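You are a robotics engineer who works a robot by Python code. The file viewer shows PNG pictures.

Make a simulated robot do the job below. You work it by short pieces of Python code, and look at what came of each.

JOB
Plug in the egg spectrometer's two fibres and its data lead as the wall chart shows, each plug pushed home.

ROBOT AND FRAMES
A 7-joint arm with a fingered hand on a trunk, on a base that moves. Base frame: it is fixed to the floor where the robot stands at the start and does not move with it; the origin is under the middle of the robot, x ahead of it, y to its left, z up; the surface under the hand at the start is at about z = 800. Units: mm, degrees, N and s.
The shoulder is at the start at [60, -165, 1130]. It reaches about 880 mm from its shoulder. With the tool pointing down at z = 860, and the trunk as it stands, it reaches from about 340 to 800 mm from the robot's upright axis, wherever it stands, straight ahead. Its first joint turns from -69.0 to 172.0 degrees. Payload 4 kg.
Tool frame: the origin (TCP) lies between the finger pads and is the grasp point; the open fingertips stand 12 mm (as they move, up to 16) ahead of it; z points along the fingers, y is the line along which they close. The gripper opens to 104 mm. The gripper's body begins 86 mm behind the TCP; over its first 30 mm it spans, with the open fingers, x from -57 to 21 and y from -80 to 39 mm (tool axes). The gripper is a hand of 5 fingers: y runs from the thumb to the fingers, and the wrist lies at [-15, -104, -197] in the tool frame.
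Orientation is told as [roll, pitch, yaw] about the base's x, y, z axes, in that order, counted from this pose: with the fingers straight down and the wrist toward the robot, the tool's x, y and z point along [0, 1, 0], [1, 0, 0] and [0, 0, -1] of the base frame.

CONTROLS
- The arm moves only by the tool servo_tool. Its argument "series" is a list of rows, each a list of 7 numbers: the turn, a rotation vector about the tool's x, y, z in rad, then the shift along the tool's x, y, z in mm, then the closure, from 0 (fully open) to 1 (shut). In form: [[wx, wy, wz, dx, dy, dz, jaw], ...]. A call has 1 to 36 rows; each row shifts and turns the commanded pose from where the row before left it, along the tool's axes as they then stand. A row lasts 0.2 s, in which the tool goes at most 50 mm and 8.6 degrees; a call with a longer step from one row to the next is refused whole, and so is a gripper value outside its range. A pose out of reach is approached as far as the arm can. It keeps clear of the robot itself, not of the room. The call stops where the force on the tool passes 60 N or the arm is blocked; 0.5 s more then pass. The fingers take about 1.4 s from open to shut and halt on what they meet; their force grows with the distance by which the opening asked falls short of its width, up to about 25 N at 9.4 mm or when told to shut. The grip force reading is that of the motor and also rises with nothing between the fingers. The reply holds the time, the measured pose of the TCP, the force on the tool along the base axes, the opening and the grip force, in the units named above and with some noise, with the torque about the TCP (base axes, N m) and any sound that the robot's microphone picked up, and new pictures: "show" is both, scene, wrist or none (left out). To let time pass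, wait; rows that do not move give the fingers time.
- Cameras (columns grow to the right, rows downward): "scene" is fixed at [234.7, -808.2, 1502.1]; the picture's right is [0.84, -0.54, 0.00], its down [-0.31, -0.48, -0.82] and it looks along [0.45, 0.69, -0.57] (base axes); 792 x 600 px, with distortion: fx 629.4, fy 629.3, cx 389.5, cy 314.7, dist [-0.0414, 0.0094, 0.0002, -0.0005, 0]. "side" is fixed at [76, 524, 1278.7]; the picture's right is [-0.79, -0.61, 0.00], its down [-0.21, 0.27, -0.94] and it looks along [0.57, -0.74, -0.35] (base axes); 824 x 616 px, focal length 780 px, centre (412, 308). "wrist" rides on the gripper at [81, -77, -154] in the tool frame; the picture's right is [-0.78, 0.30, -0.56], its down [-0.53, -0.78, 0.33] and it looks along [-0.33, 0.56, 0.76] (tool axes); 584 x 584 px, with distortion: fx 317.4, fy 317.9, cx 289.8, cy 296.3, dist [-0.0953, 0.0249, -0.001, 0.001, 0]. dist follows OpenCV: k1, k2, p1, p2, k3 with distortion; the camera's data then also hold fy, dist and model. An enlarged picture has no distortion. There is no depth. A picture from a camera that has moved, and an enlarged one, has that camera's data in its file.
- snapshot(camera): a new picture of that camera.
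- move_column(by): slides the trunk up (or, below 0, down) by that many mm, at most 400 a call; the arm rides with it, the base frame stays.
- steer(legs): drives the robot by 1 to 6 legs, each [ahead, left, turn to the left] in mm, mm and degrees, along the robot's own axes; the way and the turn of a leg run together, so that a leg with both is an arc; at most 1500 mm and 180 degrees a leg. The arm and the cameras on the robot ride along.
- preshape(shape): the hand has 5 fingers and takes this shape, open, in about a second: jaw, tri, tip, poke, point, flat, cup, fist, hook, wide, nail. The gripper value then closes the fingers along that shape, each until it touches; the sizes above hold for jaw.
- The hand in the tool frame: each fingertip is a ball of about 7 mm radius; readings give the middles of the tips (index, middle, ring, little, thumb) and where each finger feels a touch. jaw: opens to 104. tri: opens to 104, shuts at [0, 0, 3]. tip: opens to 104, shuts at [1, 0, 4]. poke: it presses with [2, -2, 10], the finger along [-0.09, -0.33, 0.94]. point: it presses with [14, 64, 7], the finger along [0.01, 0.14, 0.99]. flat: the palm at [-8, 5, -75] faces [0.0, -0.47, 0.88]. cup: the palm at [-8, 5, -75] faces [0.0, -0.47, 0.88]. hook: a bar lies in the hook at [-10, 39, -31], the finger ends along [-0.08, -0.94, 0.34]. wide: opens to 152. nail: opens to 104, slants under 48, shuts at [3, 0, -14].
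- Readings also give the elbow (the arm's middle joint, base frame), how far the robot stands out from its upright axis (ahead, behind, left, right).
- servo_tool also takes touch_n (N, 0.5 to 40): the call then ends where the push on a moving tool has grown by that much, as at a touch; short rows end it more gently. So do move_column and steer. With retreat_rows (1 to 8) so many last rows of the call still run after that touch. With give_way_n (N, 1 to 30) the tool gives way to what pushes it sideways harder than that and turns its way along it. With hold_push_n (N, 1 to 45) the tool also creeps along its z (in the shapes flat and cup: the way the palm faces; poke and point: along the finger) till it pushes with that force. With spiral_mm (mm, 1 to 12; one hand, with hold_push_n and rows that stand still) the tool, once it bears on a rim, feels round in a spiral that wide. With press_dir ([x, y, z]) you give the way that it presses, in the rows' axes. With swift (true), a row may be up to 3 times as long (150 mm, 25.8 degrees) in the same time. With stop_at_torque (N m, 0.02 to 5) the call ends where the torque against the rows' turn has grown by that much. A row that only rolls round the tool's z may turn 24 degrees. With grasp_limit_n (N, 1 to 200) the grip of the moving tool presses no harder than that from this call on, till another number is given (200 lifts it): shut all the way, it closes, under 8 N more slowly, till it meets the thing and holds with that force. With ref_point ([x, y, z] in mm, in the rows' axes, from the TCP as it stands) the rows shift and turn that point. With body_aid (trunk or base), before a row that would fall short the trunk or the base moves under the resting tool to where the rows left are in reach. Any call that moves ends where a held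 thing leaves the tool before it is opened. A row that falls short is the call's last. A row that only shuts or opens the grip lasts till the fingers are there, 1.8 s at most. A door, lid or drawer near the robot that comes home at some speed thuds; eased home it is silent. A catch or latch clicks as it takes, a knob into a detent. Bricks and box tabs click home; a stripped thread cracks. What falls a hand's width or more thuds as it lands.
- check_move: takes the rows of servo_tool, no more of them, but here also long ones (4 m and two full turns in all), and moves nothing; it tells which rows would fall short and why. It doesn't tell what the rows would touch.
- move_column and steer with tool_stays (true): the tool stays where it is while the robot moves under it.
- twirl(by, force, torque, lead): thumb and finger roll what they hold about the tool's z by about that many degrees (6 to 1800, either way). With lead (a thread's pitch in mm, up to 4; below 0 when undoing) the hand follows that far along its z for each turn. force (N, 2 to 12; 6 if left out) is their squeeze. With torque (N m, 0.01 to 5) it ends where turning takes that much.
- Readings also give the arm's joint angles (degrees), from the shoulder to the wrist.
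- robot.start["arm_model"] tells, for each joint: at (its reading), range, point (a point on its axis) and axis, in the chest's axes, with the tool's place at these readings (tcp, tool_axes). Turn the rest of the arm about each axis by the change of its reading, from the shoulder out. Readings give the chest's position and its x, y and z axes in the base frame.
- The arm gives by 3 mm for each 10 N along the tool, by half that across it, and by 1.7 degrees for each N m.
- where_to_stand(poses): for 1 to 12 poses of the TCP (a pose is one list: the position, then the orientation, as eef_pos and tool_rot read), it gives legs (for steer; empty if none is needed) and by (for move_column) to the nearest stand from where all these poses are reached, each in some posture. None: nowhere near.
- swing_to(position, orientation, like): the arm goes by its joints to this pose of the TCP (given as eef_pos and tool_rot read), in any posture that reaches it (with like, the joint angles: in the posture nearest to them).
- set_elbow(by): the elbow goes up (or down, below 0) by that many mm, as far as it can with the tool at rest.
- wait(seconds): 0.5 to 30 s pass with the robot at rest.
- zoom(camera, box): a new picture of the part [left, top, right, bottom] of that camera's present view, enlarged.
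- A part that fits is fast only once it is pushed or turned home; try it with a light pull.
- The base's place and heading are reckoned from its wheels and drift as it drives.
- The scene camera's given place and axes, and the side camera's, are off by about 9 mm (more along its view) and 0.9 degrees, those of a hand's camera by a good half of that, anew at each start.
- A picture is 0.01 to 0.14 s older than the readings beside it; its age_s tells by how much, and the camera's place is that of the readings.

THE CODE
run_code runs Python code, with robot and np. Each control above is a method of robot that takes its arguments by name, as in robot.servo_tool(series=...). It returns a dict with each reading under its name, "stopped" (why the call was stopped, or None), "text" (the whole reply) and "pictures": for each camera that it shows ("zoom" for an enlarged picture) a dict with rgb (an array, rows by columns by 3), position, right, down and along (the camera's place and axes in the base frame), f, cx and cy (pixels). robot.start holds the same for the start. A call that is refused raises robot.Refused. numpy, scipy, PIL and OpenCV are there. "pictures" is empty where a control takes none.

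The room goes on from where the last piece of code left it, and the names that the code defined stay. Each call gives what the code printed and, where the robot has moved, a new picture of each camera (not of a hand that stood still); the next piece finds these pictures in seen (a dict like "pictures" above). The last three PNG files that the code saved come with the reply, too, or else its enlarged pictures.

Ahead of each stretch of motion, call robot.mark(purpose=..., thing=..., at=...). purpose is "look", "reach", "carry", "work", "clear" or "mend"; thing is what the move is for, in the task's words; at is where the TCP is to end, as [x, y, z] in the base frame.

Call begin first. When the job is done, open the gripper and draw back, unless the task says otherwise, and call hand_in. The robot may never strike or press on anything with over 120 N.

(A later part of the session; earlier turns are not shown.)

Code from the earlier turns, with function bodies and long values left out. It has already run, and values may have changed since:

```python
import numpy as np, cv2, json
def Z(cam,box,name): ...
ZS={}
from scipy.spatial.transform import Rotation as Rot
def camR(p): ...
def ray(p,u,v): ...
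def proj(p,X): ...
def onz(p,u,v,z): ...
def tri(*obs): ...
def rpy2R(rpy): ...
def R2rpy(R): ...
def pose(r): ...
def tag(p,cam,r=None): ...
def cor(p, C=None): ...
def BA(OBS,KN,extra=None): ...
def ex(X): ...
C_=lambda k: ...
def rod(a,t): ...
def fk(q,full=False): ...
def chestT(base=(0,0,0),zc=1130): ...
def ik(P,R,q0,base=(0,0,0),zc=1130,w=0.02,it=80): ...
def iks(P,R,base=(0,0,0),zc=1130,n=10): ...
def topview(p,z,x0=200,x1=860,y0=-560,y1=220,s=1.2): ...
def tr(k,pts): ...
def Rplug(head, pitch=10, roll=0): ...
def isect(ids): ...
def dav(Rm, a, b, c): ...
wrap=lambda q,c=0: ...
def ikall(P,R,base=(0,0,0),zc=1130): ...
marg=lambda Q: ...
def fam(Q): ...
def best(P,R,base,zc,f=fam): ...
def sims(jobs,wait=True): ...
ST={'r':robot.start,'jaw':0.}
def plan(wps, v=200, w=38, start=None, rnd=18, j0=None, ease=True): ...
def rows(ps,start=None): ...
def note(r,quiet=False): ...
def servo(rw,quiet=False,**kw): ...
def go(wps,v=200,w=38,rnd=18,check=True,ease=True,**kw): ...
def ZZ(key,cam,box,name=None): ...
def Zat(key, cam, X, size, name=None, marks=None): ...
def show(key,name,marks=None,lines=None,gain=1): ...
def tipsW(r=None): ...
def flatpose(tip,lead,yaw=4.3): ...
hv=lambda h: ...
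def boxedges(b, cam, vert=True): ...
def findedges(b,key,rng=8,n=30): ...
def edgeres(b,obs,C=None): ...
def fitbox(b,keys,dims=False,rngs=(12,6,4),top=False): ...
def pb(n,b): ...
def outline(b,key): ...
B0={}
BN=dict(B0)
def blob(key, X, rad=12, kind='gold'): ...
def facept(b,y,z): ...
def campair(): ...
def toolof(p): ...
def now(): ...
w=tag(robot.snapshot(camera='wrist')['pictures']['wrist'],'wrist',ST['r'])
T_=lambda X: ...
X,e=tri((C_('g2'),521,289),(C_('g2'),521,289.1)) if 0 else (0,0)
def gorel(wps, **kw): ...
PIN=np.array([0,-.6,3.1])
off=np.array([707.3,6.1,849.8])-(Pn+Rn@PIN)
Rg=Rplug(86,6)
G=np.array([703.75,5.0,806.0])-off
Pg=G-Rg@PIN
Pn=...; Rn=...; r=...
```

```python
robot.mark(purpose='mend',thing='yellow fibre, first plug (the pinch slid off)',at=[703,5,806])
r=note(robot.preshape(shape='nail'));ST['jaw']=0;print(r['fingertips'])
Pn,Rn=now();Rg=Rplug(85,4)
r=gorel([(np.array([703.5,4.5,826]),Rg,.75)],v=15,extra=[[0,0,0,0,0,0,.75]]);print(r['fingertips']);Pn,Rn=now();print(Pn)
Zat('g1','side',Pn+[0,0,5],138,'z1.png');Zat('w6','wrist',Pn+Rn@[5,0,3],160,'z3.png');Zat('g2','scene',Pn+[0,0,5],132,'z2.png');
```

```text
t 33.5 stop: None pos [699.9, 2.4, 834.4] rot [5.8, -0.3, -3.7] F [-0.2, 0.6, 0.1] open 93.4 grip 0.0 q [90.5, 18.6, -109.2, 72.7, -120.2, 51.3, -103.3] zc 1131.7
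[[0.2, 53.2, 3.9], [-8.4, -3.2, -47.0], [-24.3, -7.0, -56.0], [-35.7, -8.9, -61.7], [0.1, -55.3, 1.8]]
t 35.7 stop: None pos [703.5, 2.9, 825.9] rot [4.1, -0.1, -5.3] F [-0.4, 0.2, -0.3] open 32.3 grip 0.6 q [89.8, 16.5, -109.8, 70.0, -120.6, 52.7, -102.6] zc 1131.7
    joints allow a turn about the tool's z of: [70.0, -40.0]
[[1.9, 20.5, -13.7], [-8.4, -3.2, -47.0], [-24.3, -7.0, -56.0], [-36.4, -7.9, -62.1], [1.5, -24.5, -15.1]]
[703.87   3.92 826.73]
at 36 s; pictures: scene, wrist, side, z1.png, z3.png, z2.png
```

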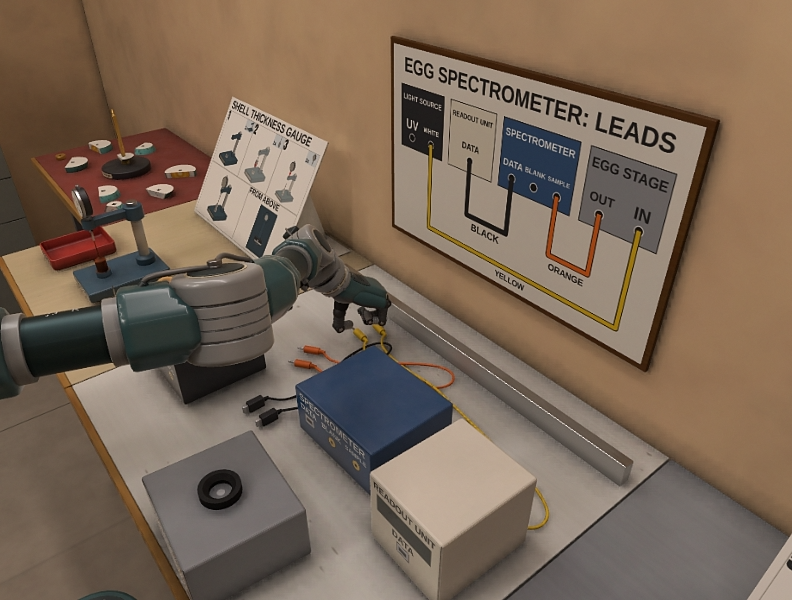

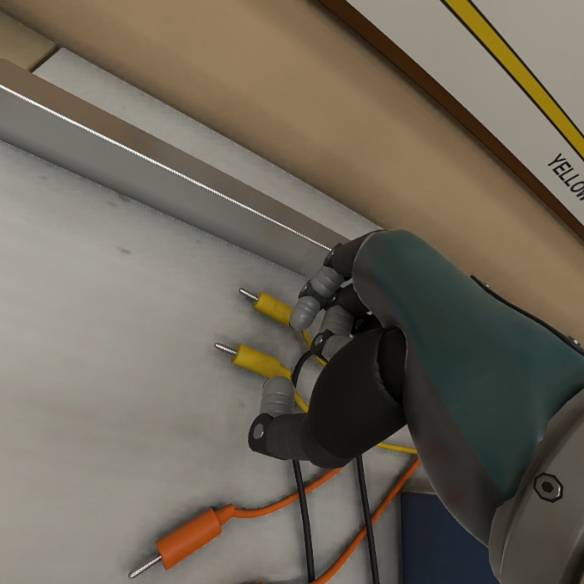

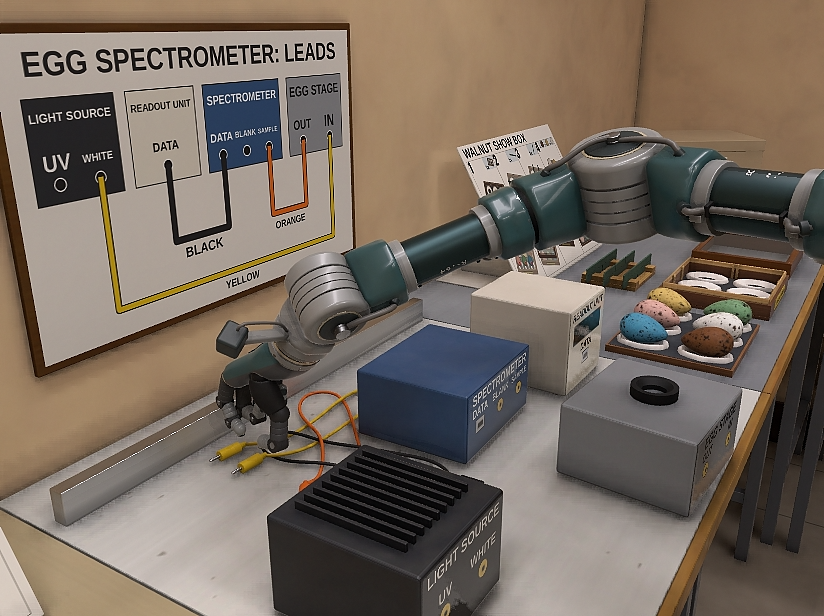

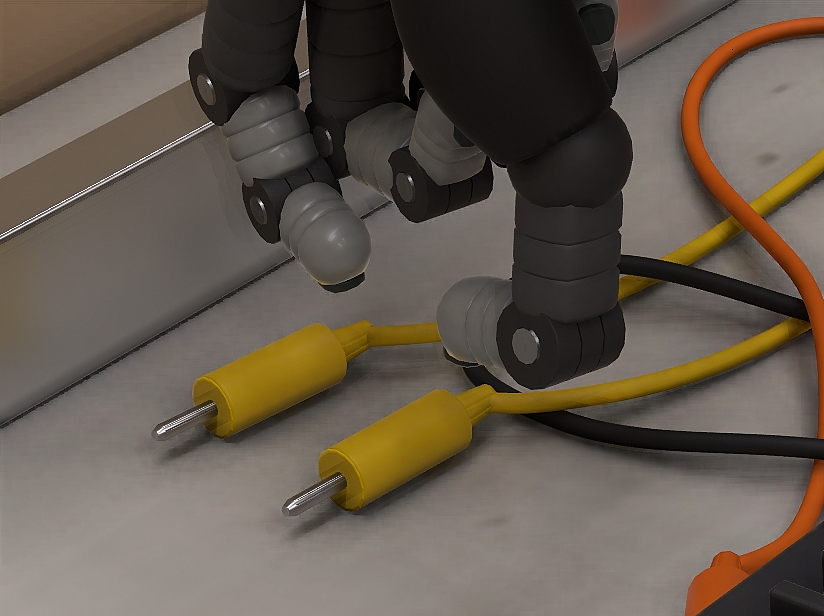

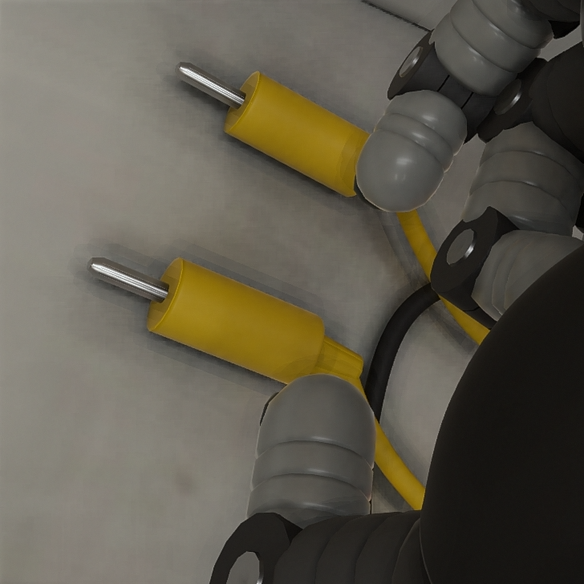

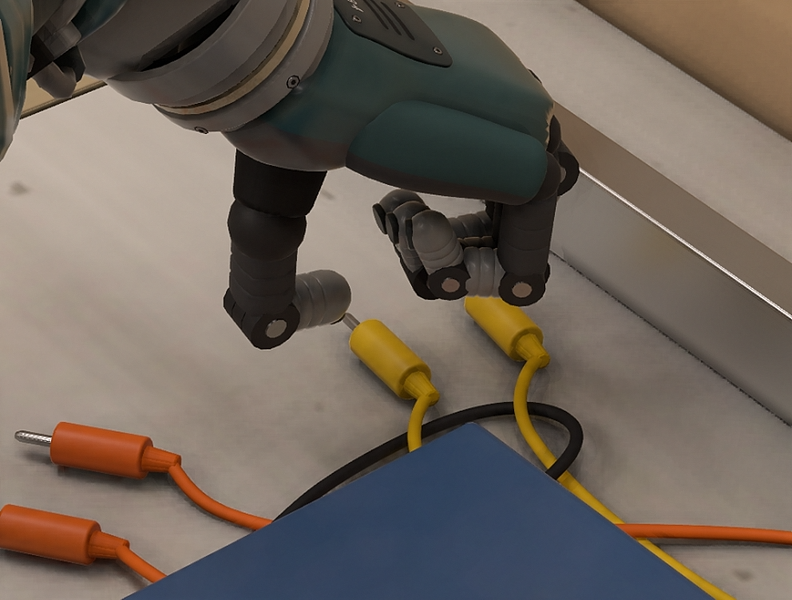

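```python
T_=lambda X:Rn.T@(X-Pn)
g1,g2,w6=C_('g1'),C_('g2'),C_('w6')
for n,obs in dict(thumb=[(g1,470,310),(g2,328,293)],thumbw=[(g1,470,310),(w6,316,432)],index=[(g1,338,250),(w6,405,163)],iDIP=[(g1,260,210),(w6,412,63)],tIP=[(g1,524,344),(w6,246,575)],mDIP=[(g1,404,184),(w6,460,244)],
    y2tip=[(g1,284,511),(w6,91,264)],y2end=[(g1,490,397),(g2,431,400)],y1tip=[(g1,154,436),(w6,181,67)],y1end=[(g1,368,335),(g2,543,359)]).items():
    X,e=tri(*obs);print(n,X,T_(X),e)
print(onz(g1,284,511,804.9),onz(g1,154,436,804.9))
```

```text
thumb [682.2    8.34 841.37] [  3.42 -21.92 -14.55] [0.3, 0.3]
thumbw [677.75  10.69 844.83] [  5.58 -26.55 -17.88] [1.3, 1.3]
index [729.22   0.29 835.31] [-0.61 25.62 -8.52] [0.4, 0.4]
iDIP [744.17   6.46 841.85] [  7.4   39.95 -14.43] [0.4, 0.4]
tIP [656.84  16.71 847.57] [  9.8  -47.92 -20.43] [1.1, 1.1]
mDIP [707.47   0.02 856.97] [ -1.35   4.1  -30.4 ] [0.8, 0.8]
y2tip [702.19  39.43 805.85] [33.59 -5.13 23.35] [0.8, 0.8]
y2end [703.91 -13.18 804.98] [-18.55   1.55  20.46] [0.0, 0.0]
y1tip [745.52  35.75 804.42] [33.89 38.35 25.02] [0.4, 0.4]
y1end [742.83 -15.32 804.99] [-17.02  40.5   20.76] [0.7, 0.7]
[704.    38.98 804.9 ] [745.24  36.4  804.9 ]
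at 36 s; pictures: none, as the robot has not moved
```

```python
Pn,Rn=now();NP=np.array([2.,-1,-13.5])
Rg=Rplug(89,5,0);Rg=Rot.from_rotvec(hv(89)*np.radians(-2.5)).as_matrix()@Rg;print(Rg[:,1])
cur=Pn+Rn@NP;Pg=cur+(np.array([700.5,5.5,818.5])-np.array([704.7,6.2,839.7]))-Rg@NP
robot.mark(purpose='mend',thing='yellow fibre, first plug (new grip with the nails)',at=(Pg-[0,0,12]).round().tolist())
r=gorel([(Pg,Rg,.82)],v=40,extra=[[0,0,0,0,0,0,.82]]);print(r['fingertips']);Pn,Rn=now();print(Pn-Pg)
Zat('g1','side',Pn+[0,0,5],138,'z1.png',tipsW());Zat('w6','wrist',Pn+Rn@[5,0,-8],160,'z3.png',tipsW());Zat('g2','scene',Pn+[0,0,5],132,'z2.png',tipsW());
```

```text
[ 1.   -0.02  0.04]
t 37.4 stop: None pos [699.1, 2.7, 805.7] rot [4.8, -2.4, -0.8] F [0.7, -0.1, -0.8] open 18.2 grip 0.0 q [87.9, 18.3, -110.9, 72.3, -125.4, 47.7, -102.1] zc 1131.7
    joints allow a turn about the tool's z of: [80.0, -30.0]
[[2.8, 16.8, -12.9], [-7.4, -3.2, -47.8], [-25.3, -7.0, -55.0], [-37.0, -8.2, -62.0], [3.0, -17.5, -15.3]]
[-2.32  0.35  0.09]
at 37 s; pictures: scene, wrist, side, z1.png, z3.png, z2.png
```

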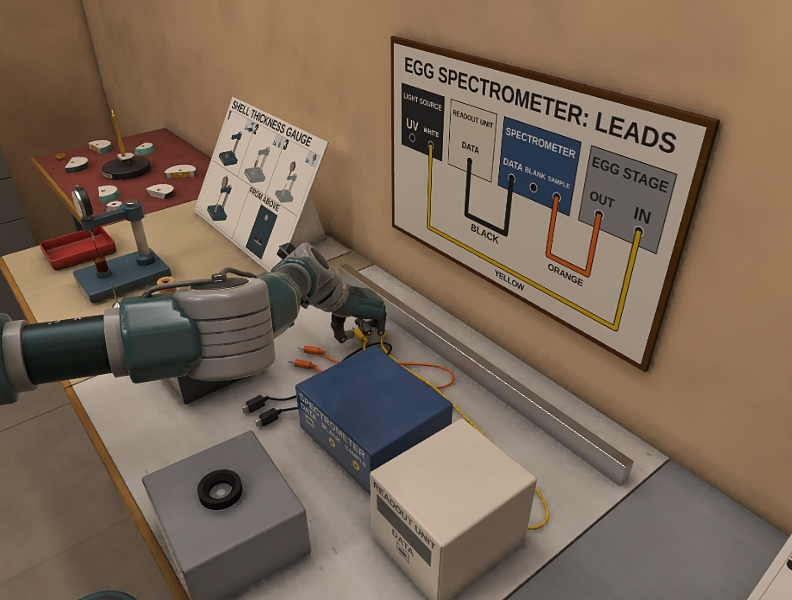

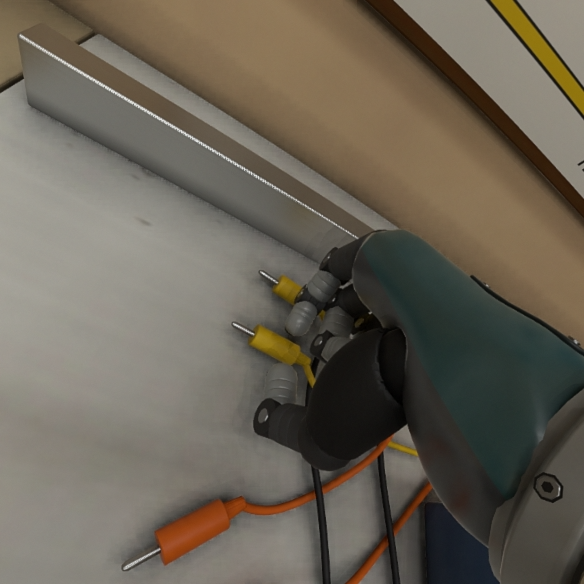

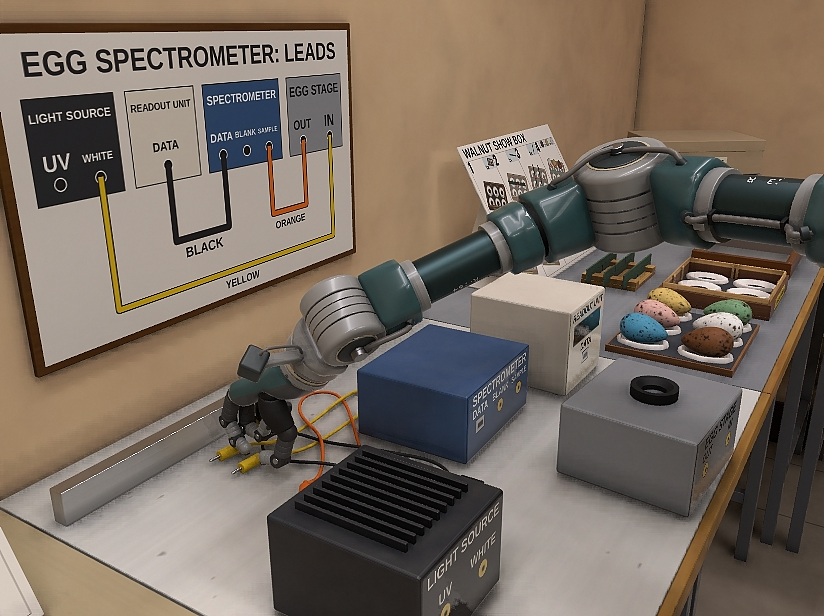

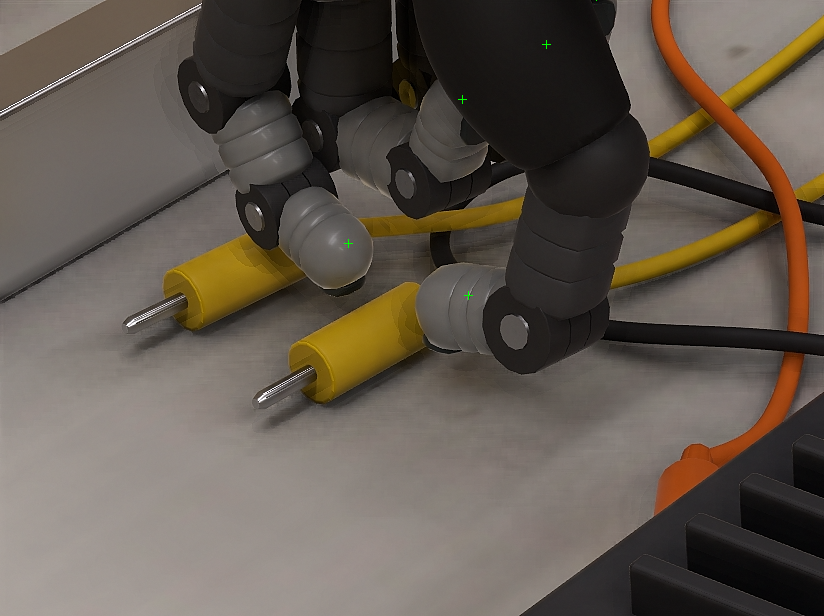

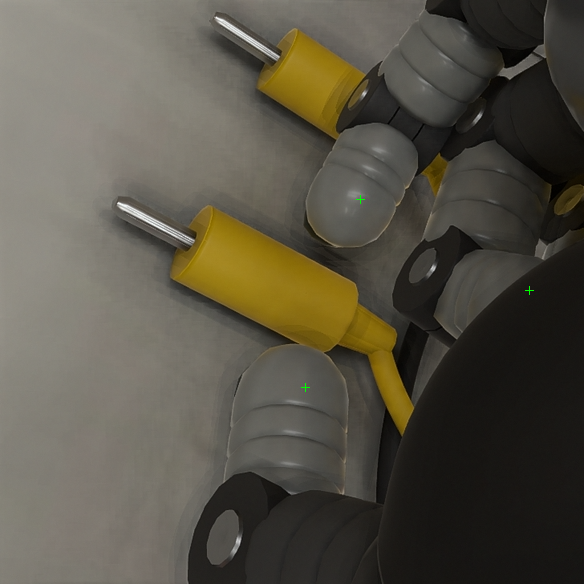

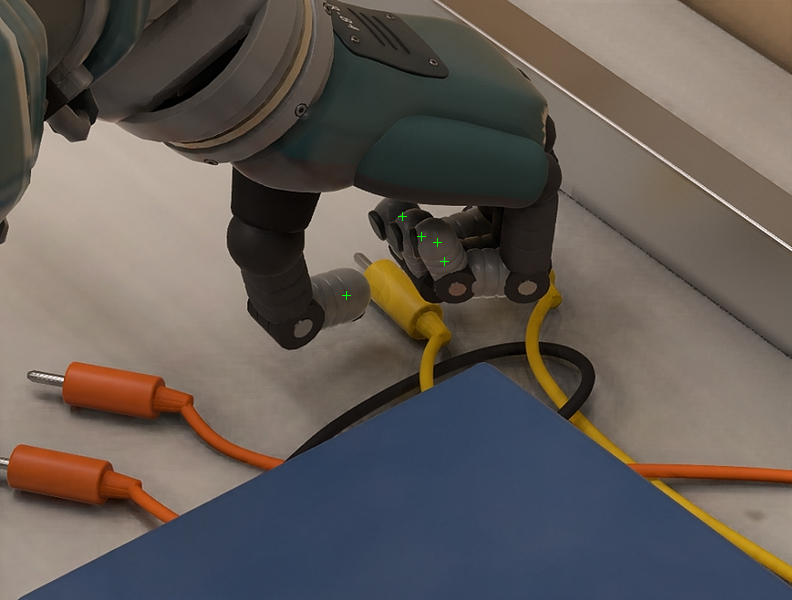

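```python
g1,g2,w6=C_('g1'),C_('g2'),C_('w6')
print(tri((g1,452,303),(g2,346,294)),tri((g1,254,405),(g2,357,255)),tipsW()[4])
Pn,Rn=now()
r=gorel([(Pn+[0.3,-0.5,-7.5],None)],v=25,quiet=True)
r=servo([[0,0,0,0,0,0,.82]]*5,hold_push_n=3);print(r['fingertips'])
Zat('g1','side',Pn+[0,0,0],138,'z1.png');
```

```text
(array([682.4 ,   7.16, 819.05]), [0.3, 0.3]) (array([704.08,  39.18, 804.88]), [0.3, 0.3]) [680.99   4.66 820.45]
    joints allow a turn about the tool's z of: [80.0, -30.0]
t 39.5 stop: None pos [699.7, 3.2, 793.0] rot [4.9, -2.4, -0.8] F [-0.6, 0.7, 2.3] open 18.2 grip 0.1 q [86.6, 17.7, -111.2, 71.0, -126.5, 46.7, -101.7] zc 1131.8
    mean force: [-0.06, 0.15, 0.3] | touch: [-, -, -, -, [-1.9, -20.2, -8.5]] | joints allow a turn about the tool's z of: [70.0, -30.0]
[[2.8, 16.8, -12.9], [-7.4, -3.2, -47.8], [-25.3, -7.0, -55.0], [-37.0, -8.2, -62.0], [3.0, -17.5, -15.3]]
at 40 s; pictures: scene, wrist, side, z1.png
```

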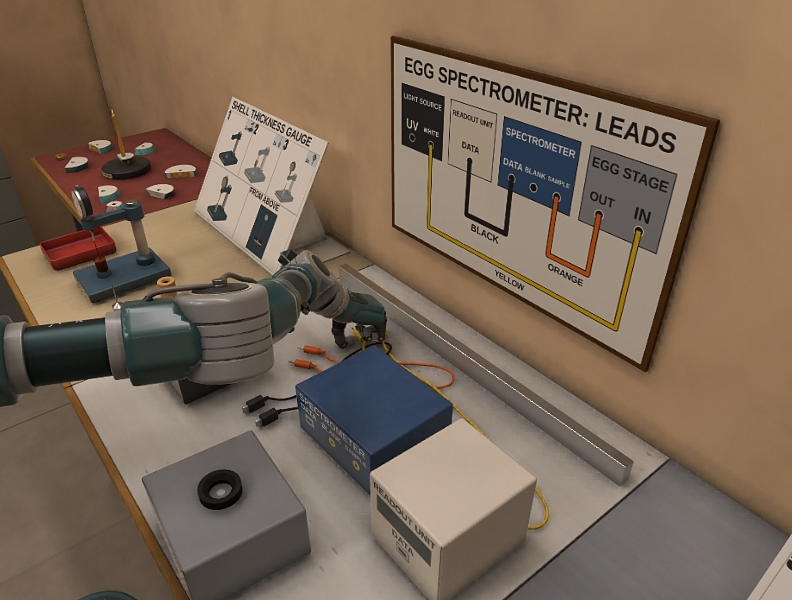

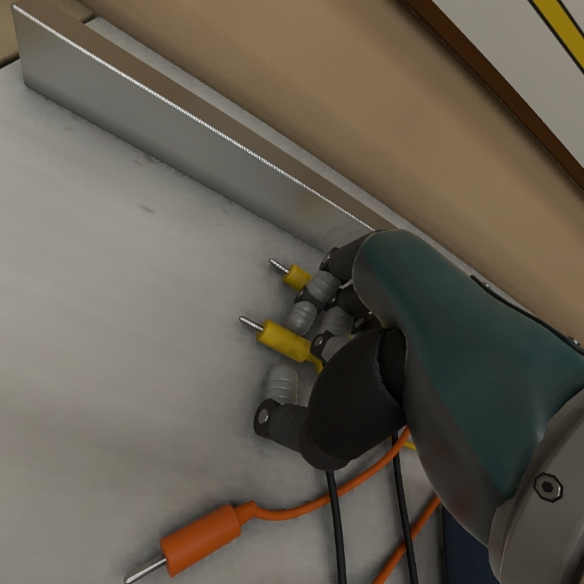

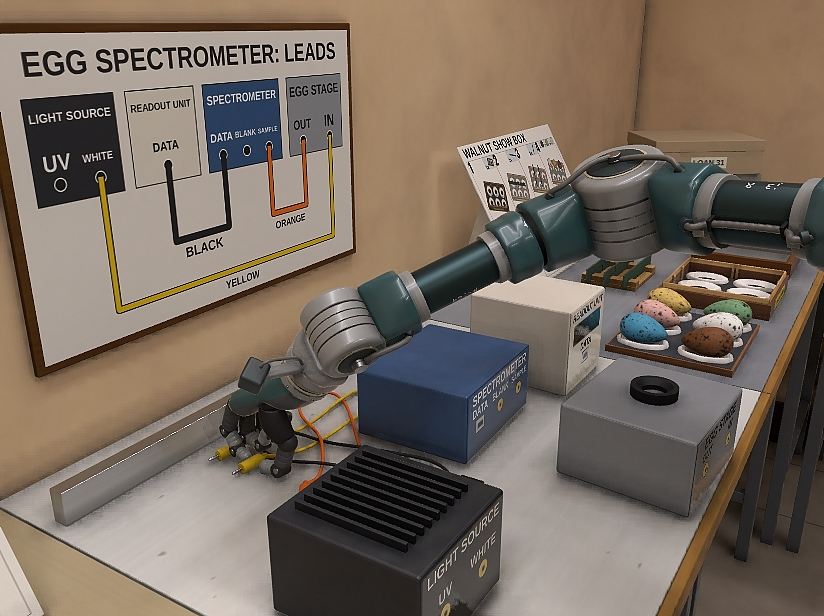

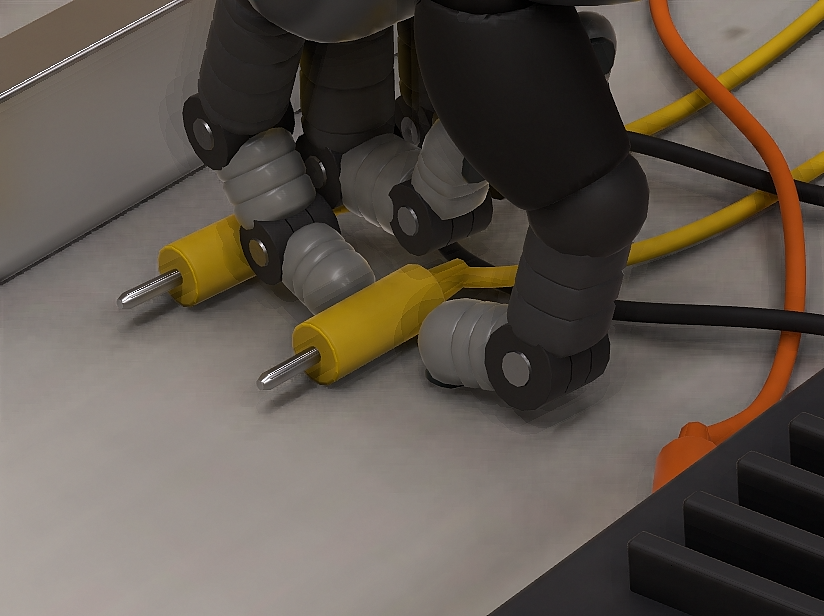

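```python
r=servo([[0,0,0,0,0,0,.82]]*2+[[0,0,0,0,0,0,1.]]+[[0,0,0,0,0,0,1.]]*2,hold_push_n=3,grasp_limit_n=5);print(r['fingertips'])
Zat('g1','side',Pn+[0,0,0],138,'z1.png');Zat('w6','wrist',Pn+Rn@[5,0,-2],140,'z3.png');
```

```text
t 41.3 stop: None pos [699.6, 4.2, 793.3] rot [4.8, -2.4, -0.8] F [0.1, 0.9, 2.5] open 8.6 grip 5.1 q [86.5, 17.7, -111.2, 70.9, -126.5, 46.6, -101.7] zc 1131.7
    mean force: [-0.43, -0.18, 2.33] | touch: [[2.4, 6.1, -12.6], -, -, -, [3.4, -8.1, -14.2]] | joints allow a turn about the tool's z of: [70.0, -30.0]
[[3.8, 10.3, -13.9], [-8.2, -4.1, -52.9], [-24.9, -6.9, -59.8], [-35.9, -8.4, -66.4], [2.2, -13.2, -15.7]]
at 41 s; pictures: scene, wrist, side, z1.png, z3.png
```

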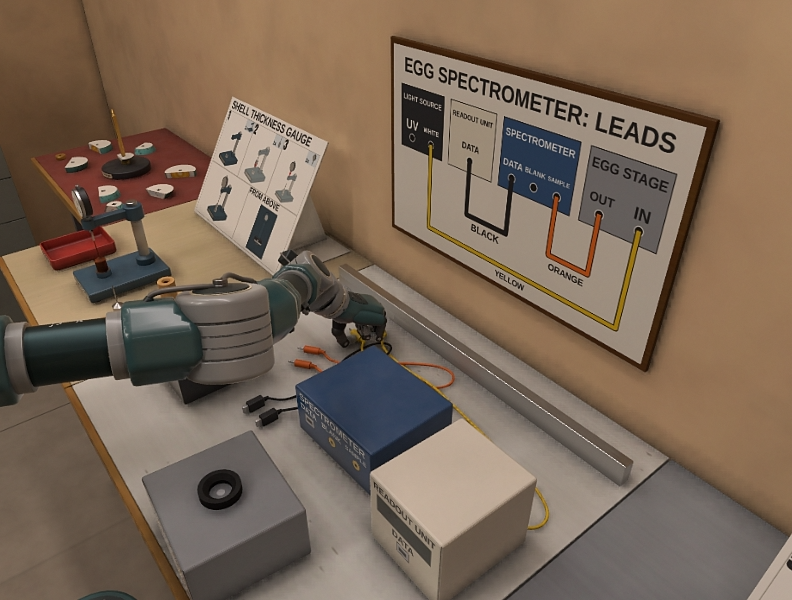

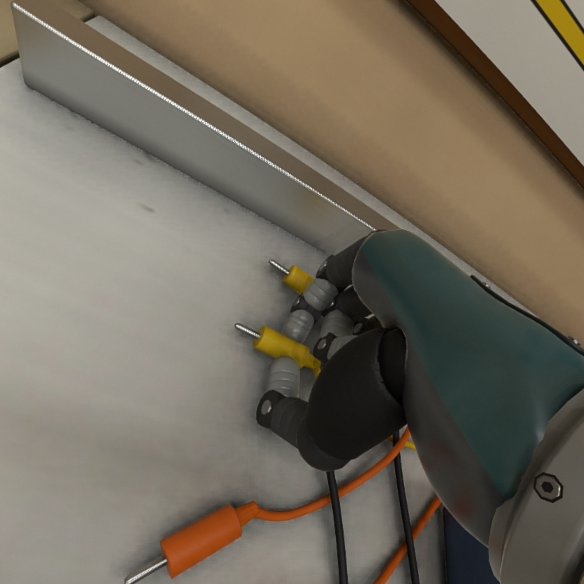

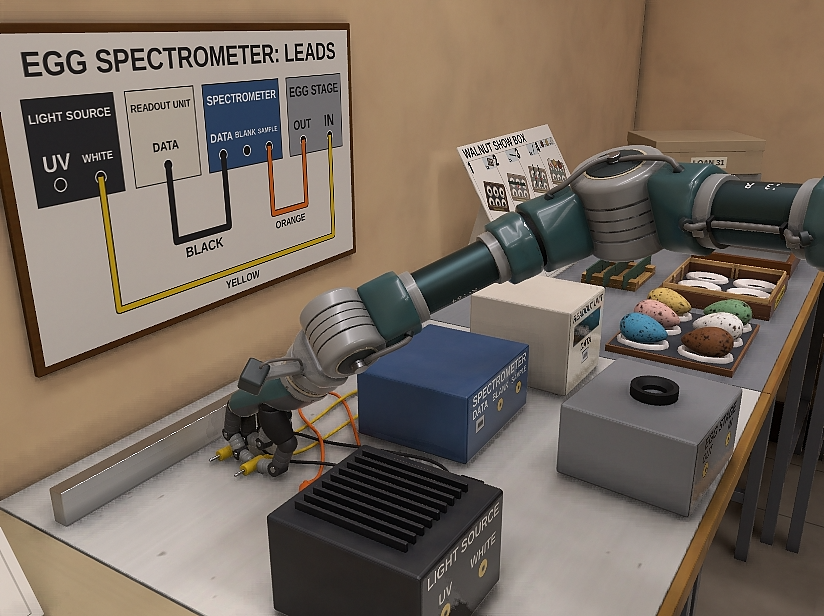

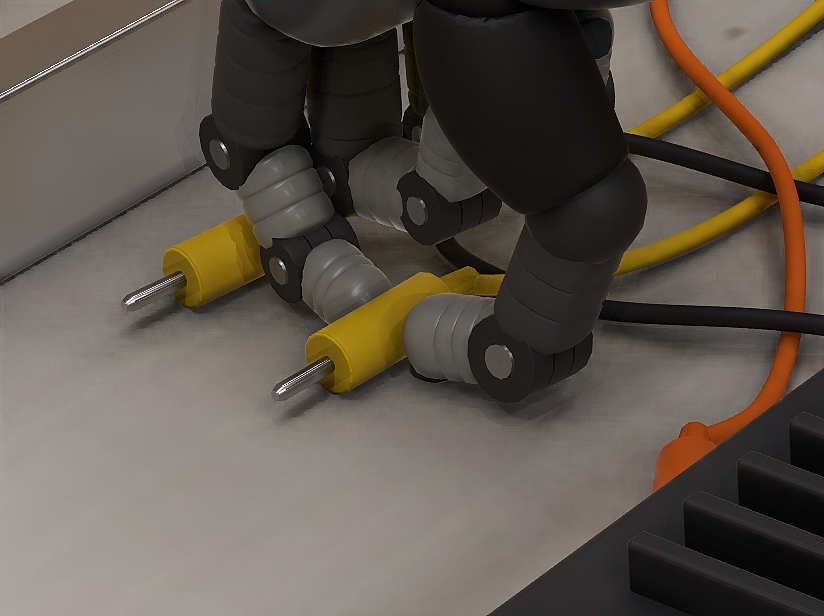

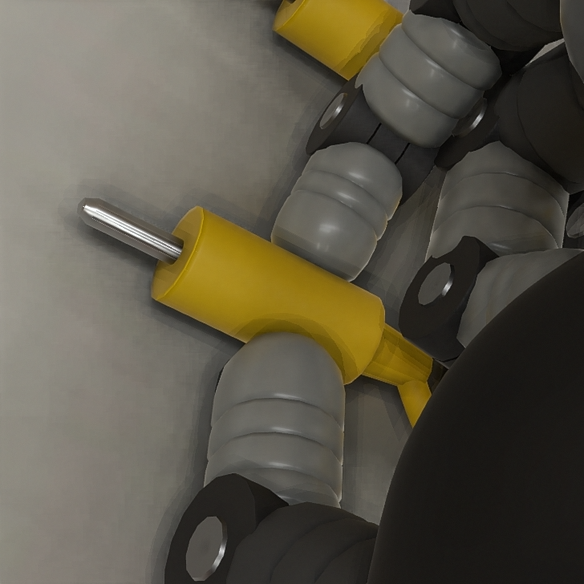

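```python
Pn,Rn=now()
robot.mark(purpose='carry',thing='yellow fibre, first plug',at=(Pn+[0,0,40]).round().tolist())
r=gorel([(Pn+[0,0,40],None)],v=42);print(r['fingertips']);Pn,Rn=now()
Zat('g1','side',Pn+[0,0,12],138,'z1.png');Zat('w6','wrist',Pn+Rn@[10,0,-12],140,'z3.png');Zat('g2','scene',Pn+[0,0,12],132,'z2.png');
```

```text
t 43.3 stop: None pos [699.7, 1.5, 831.3] rot [4.8, -2.4, -0.8] F [-0.5, 0.5, -0.2] open 8.2 grip 5.0 q [90.3, 19.2, -109.9, 73.9, -123.2, 49.5, -103.7] zc 1131.7
    touch: [[3.8, 5.4, -13.2], -, -, -, [3.6, -6.1, -14.5]] | joints allow a turn about the tool's z of: [80.0, -30.0]
[[4.7, 9.3, -12.7], [-7.7, -2.9, -57.4], [-25.0, -5.6, -64.1], [-36.7, -6.1, -69.3], [2.2, -13.2, -15.7]]
at 43 s; pictures: scene, wrist, side, z1.png, z3.png, z2.png
```

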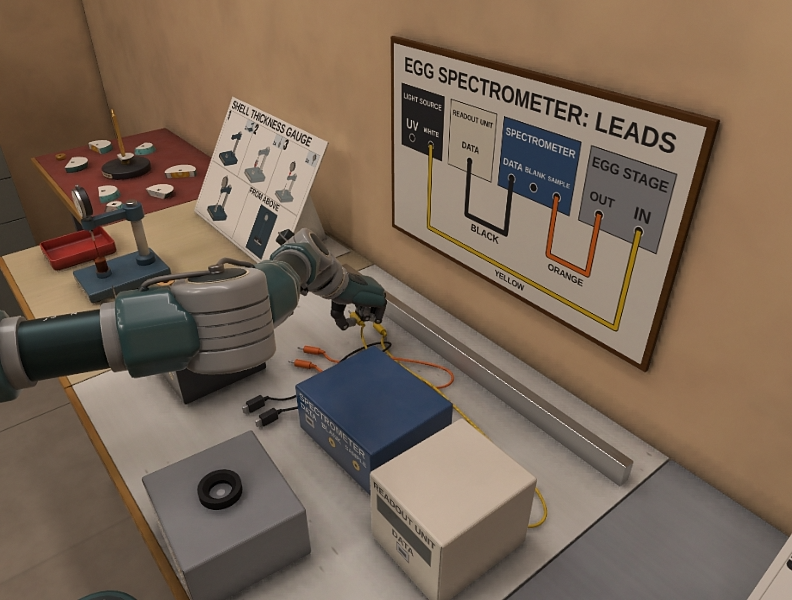

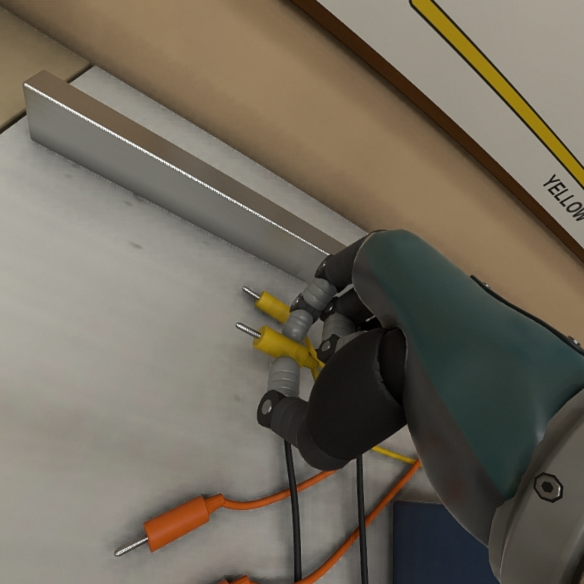

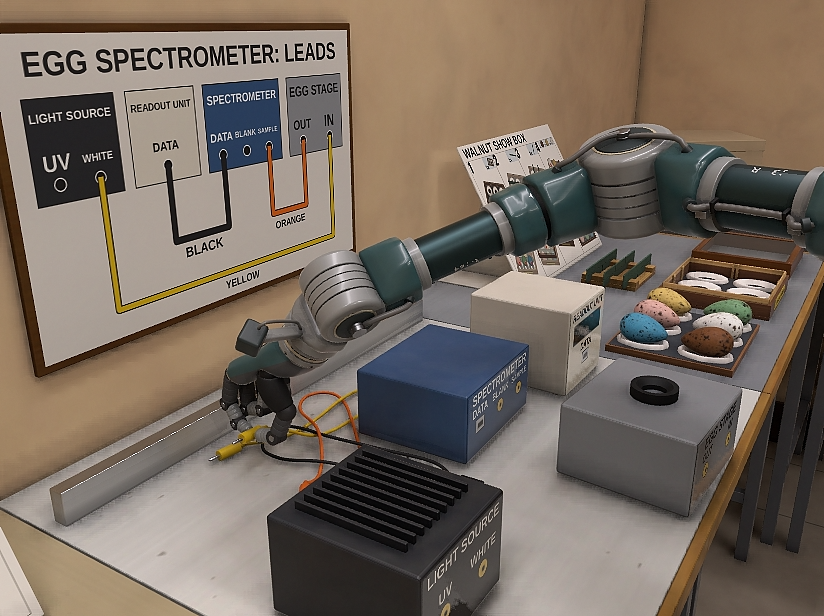

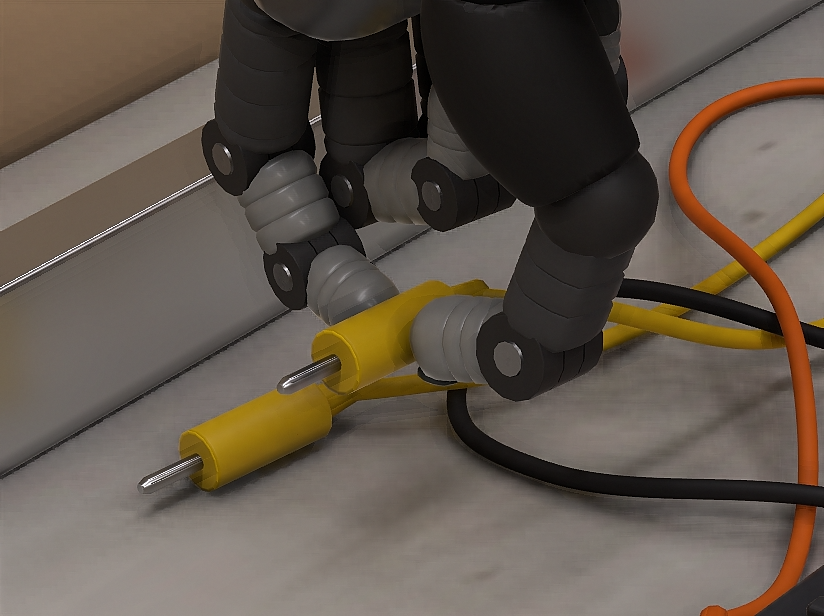

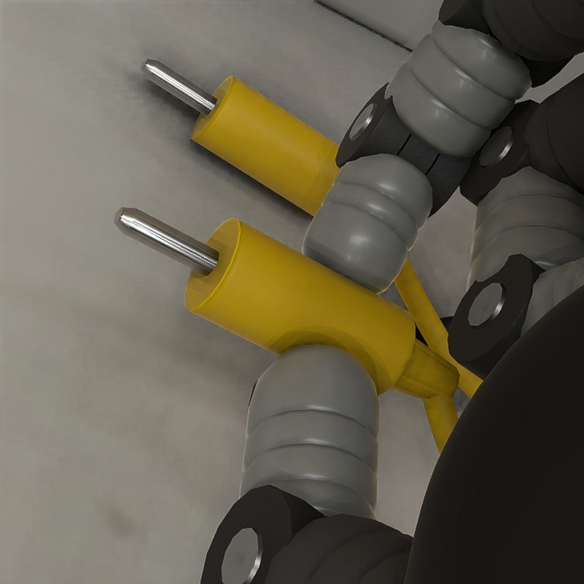

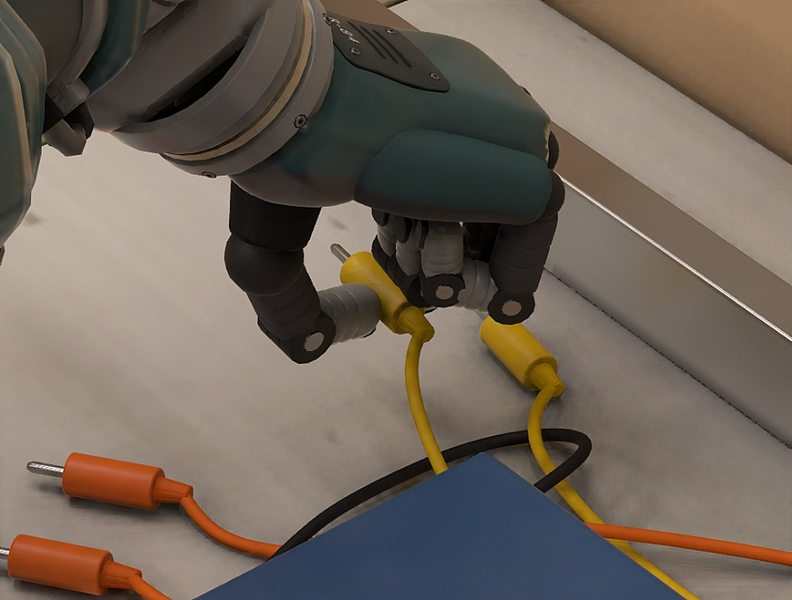

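```python
Zat('l_side','side',[400,60,850],260);Zat('l_scene','scene',[400,60,860],132,'z1.png')
Zat('l_side2','side',[368,48,842],138)
u1=blob('l_side2',np.array([368,48,842.]),20);print(u1)
ZS['f0']=ZS['f'];u2=blob('l_scene',np.array([368,48,842.]),20);print(u2)
W,e=tri((C_('l_side2'),*u1[:2]),(C_('l_scene'),*u2[:2]));print(W,e,onz(C_('l_side2'),*u1[:2],841.4))
u3=blob('l_side2',np.array([363,118,842.]),20);print(u3,onz(C_('d'),245,597,841.4))
bl=fitbox(dict(c=[440,88],yaw=4.5,d=[150,136],top=899),['l_side','l_scene','f'],dims=True,rngs=(14,8,5));pb('light',bl)
show('l_side','z2.png',[W],lines=outline(bl,'l_side'))
```

```text
(440.44403076171875, 331.7723083496094, np.float64(16.37078323533915))
(320.7886657714844, 437.7746887207031, np.float64(28.056859081482028))
[367.5   42.47 839.29] [0.1, 0.1] [366.01  44.78 841.4 ]
(222.832763671875, 582.8497924804688, np.float64(11.351202402131843)) [360.55 108.02 841.4 ]
light c [441.4  96. ] yaw 5.31 d [148.8 151.6] top 896.7 (78, 69)
at 43 s; pictures: z1.png, z2.png
```

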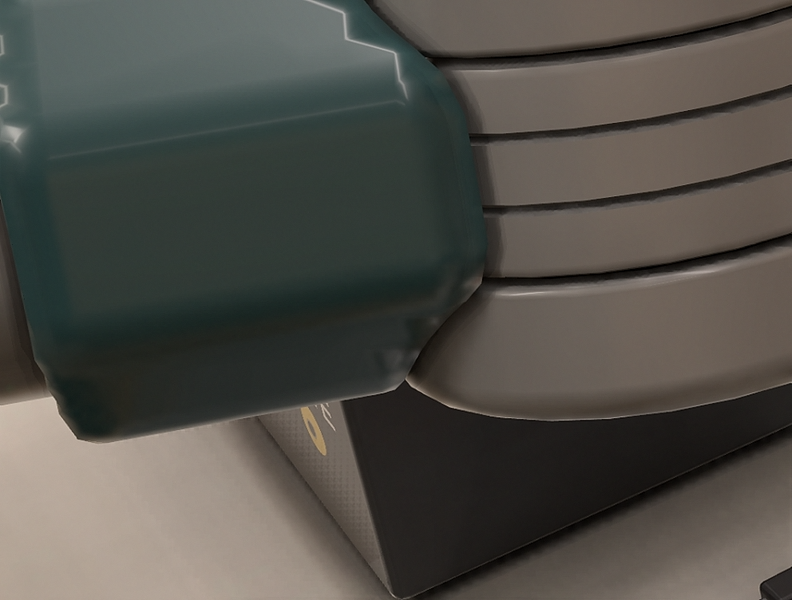

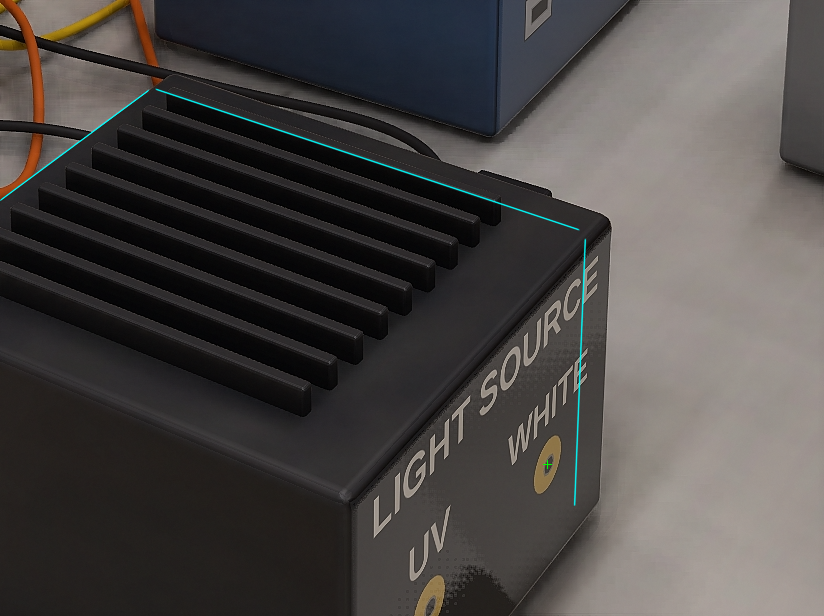

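```python
W=onz(C_('l_side2'),*u1[:2],841.4);print(tri((C_('l_side2'),*u1[:2]),(C_('l_scene'),314,432)))
bl=fitbox(dict(c=[438,83],yaw=4.9,d=[150,140],top=899.5),['l_side','l_scene','f'],dims=True,rngs=(14,8,5));pb('light',bl);B0['light']=BN['light']=bl
def inhand(tip,end):
    P,R=now();d=(tip-end)/np.linalg.norm(tip-end);return R.T@(tip-P),R.T@d
tp,e1=tri((C_('g1'),280,387),(C_('g2'),334,246));en,e2=tri((C_('g1'),484,289),(C_('g2'),425,335));print(tp,en,e1,e2,np.linalg.norm(tp-en));HT,HD=inhand(tp,en);print(HT,HD)
def toolfor(tip,head,HT,HD,Rref):
    # smallest turn from Rref that lays the held plug level along 'head'
    d=Rref@HD;t=hv(head);ax=np.cross(d,t);R=Rot.from_rotvec(ax/np.linalg.norm(ax)*np.arcsin(min(1,np.linalg.norm(ax)))).as_matrix()@Rref
    return np.array(tip)-R@HT,R
Pw,Rw=toolfor(W-22*hv(4.9),4.9,HT,HD,Rplug(4.9,4));print(Pw,R2rpy(Rw))
wps=[([640,-25,875],Rplug(75,3)),([500,-65,895],Rplug(45,3)),([380,-60,895],Rplug(18,3)),([305,-5,875],Rw),(Pw,Rw)]
st=now();rw=rows(plan(wps,v=130,w=30,start=st,rnd=22),start=st);print(len(rw));c=robot.check_move(series=rw)['text'];print(c)
if c.startswith('every'):
    robot.mark(purpose='carry',thing='yellow fibre, first plug, to LIGHT SOURCE WHITE',at=Pw.round().tolist())
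    r=servo(rw,grasp_limit_n=9);print(r['fingertips']);Pn,Rn=now()
    Zat('g1','side',W-15*hv(5),138,'z1.png');Zat('w6','wrist',Pn+Rn@[25,0,-12],200,'z3.png');Zat('g2','scene',W-25*hv(5),132,'z2.png');
```

```text
(array([366.47,  44.08, 840.76]), [0.0, 0.0])
light c [438.9  83.1] yaw 5.12 d [148.9 143.2] top 900.3 (105, 90)
[697.6   38.62 845.79] [698.66 -13.53 843.2 ] [0.1, 0.1] [0.1, 0.1] 52.223934884309166
[36.89 -2.28 -9.71] [ 1.   -0.03  0.03]
[307.73  38.64 830.44] [  1.95  -0.03 -86.91]
21
every row is in reach
fingertips at the last pose, as now bent (base frame): [[311.0, 30.0, 842.0], [297.0, 42.0, 885.0], [279.0, 44.0, 892.0], [267.0, 43.0, 896.0], [308.0, 52.0, 845.0]]
t 48.1 stop: None pos [304.7, 39.2, 828.6] rot [1.7, -0.1, -86.7] F [-0.1, -0.5, -0.5] open 6.9 grip 8.9 q [92.1, -2.6, -110.7, 114.4, -83.2, 105.0, 24.6] zc 1131.5
    touch: [[3.3, 4.9, -13.4], -, -, -, [3.2, -7.4, -14.4]] | joints allow a turn about the tool's z of: [170.0, -100.0]
[[3.3, 10.4, -13.2], [-8.4, -2.5, -57.9], [-25.4, -4.4, -64.6], [-36.9, -6.2, -69.6], [2.2, -13.2, -15.7]]
at 53 s; pictures: scene, wrist, side, z1.png, z3.png, z2.png
```

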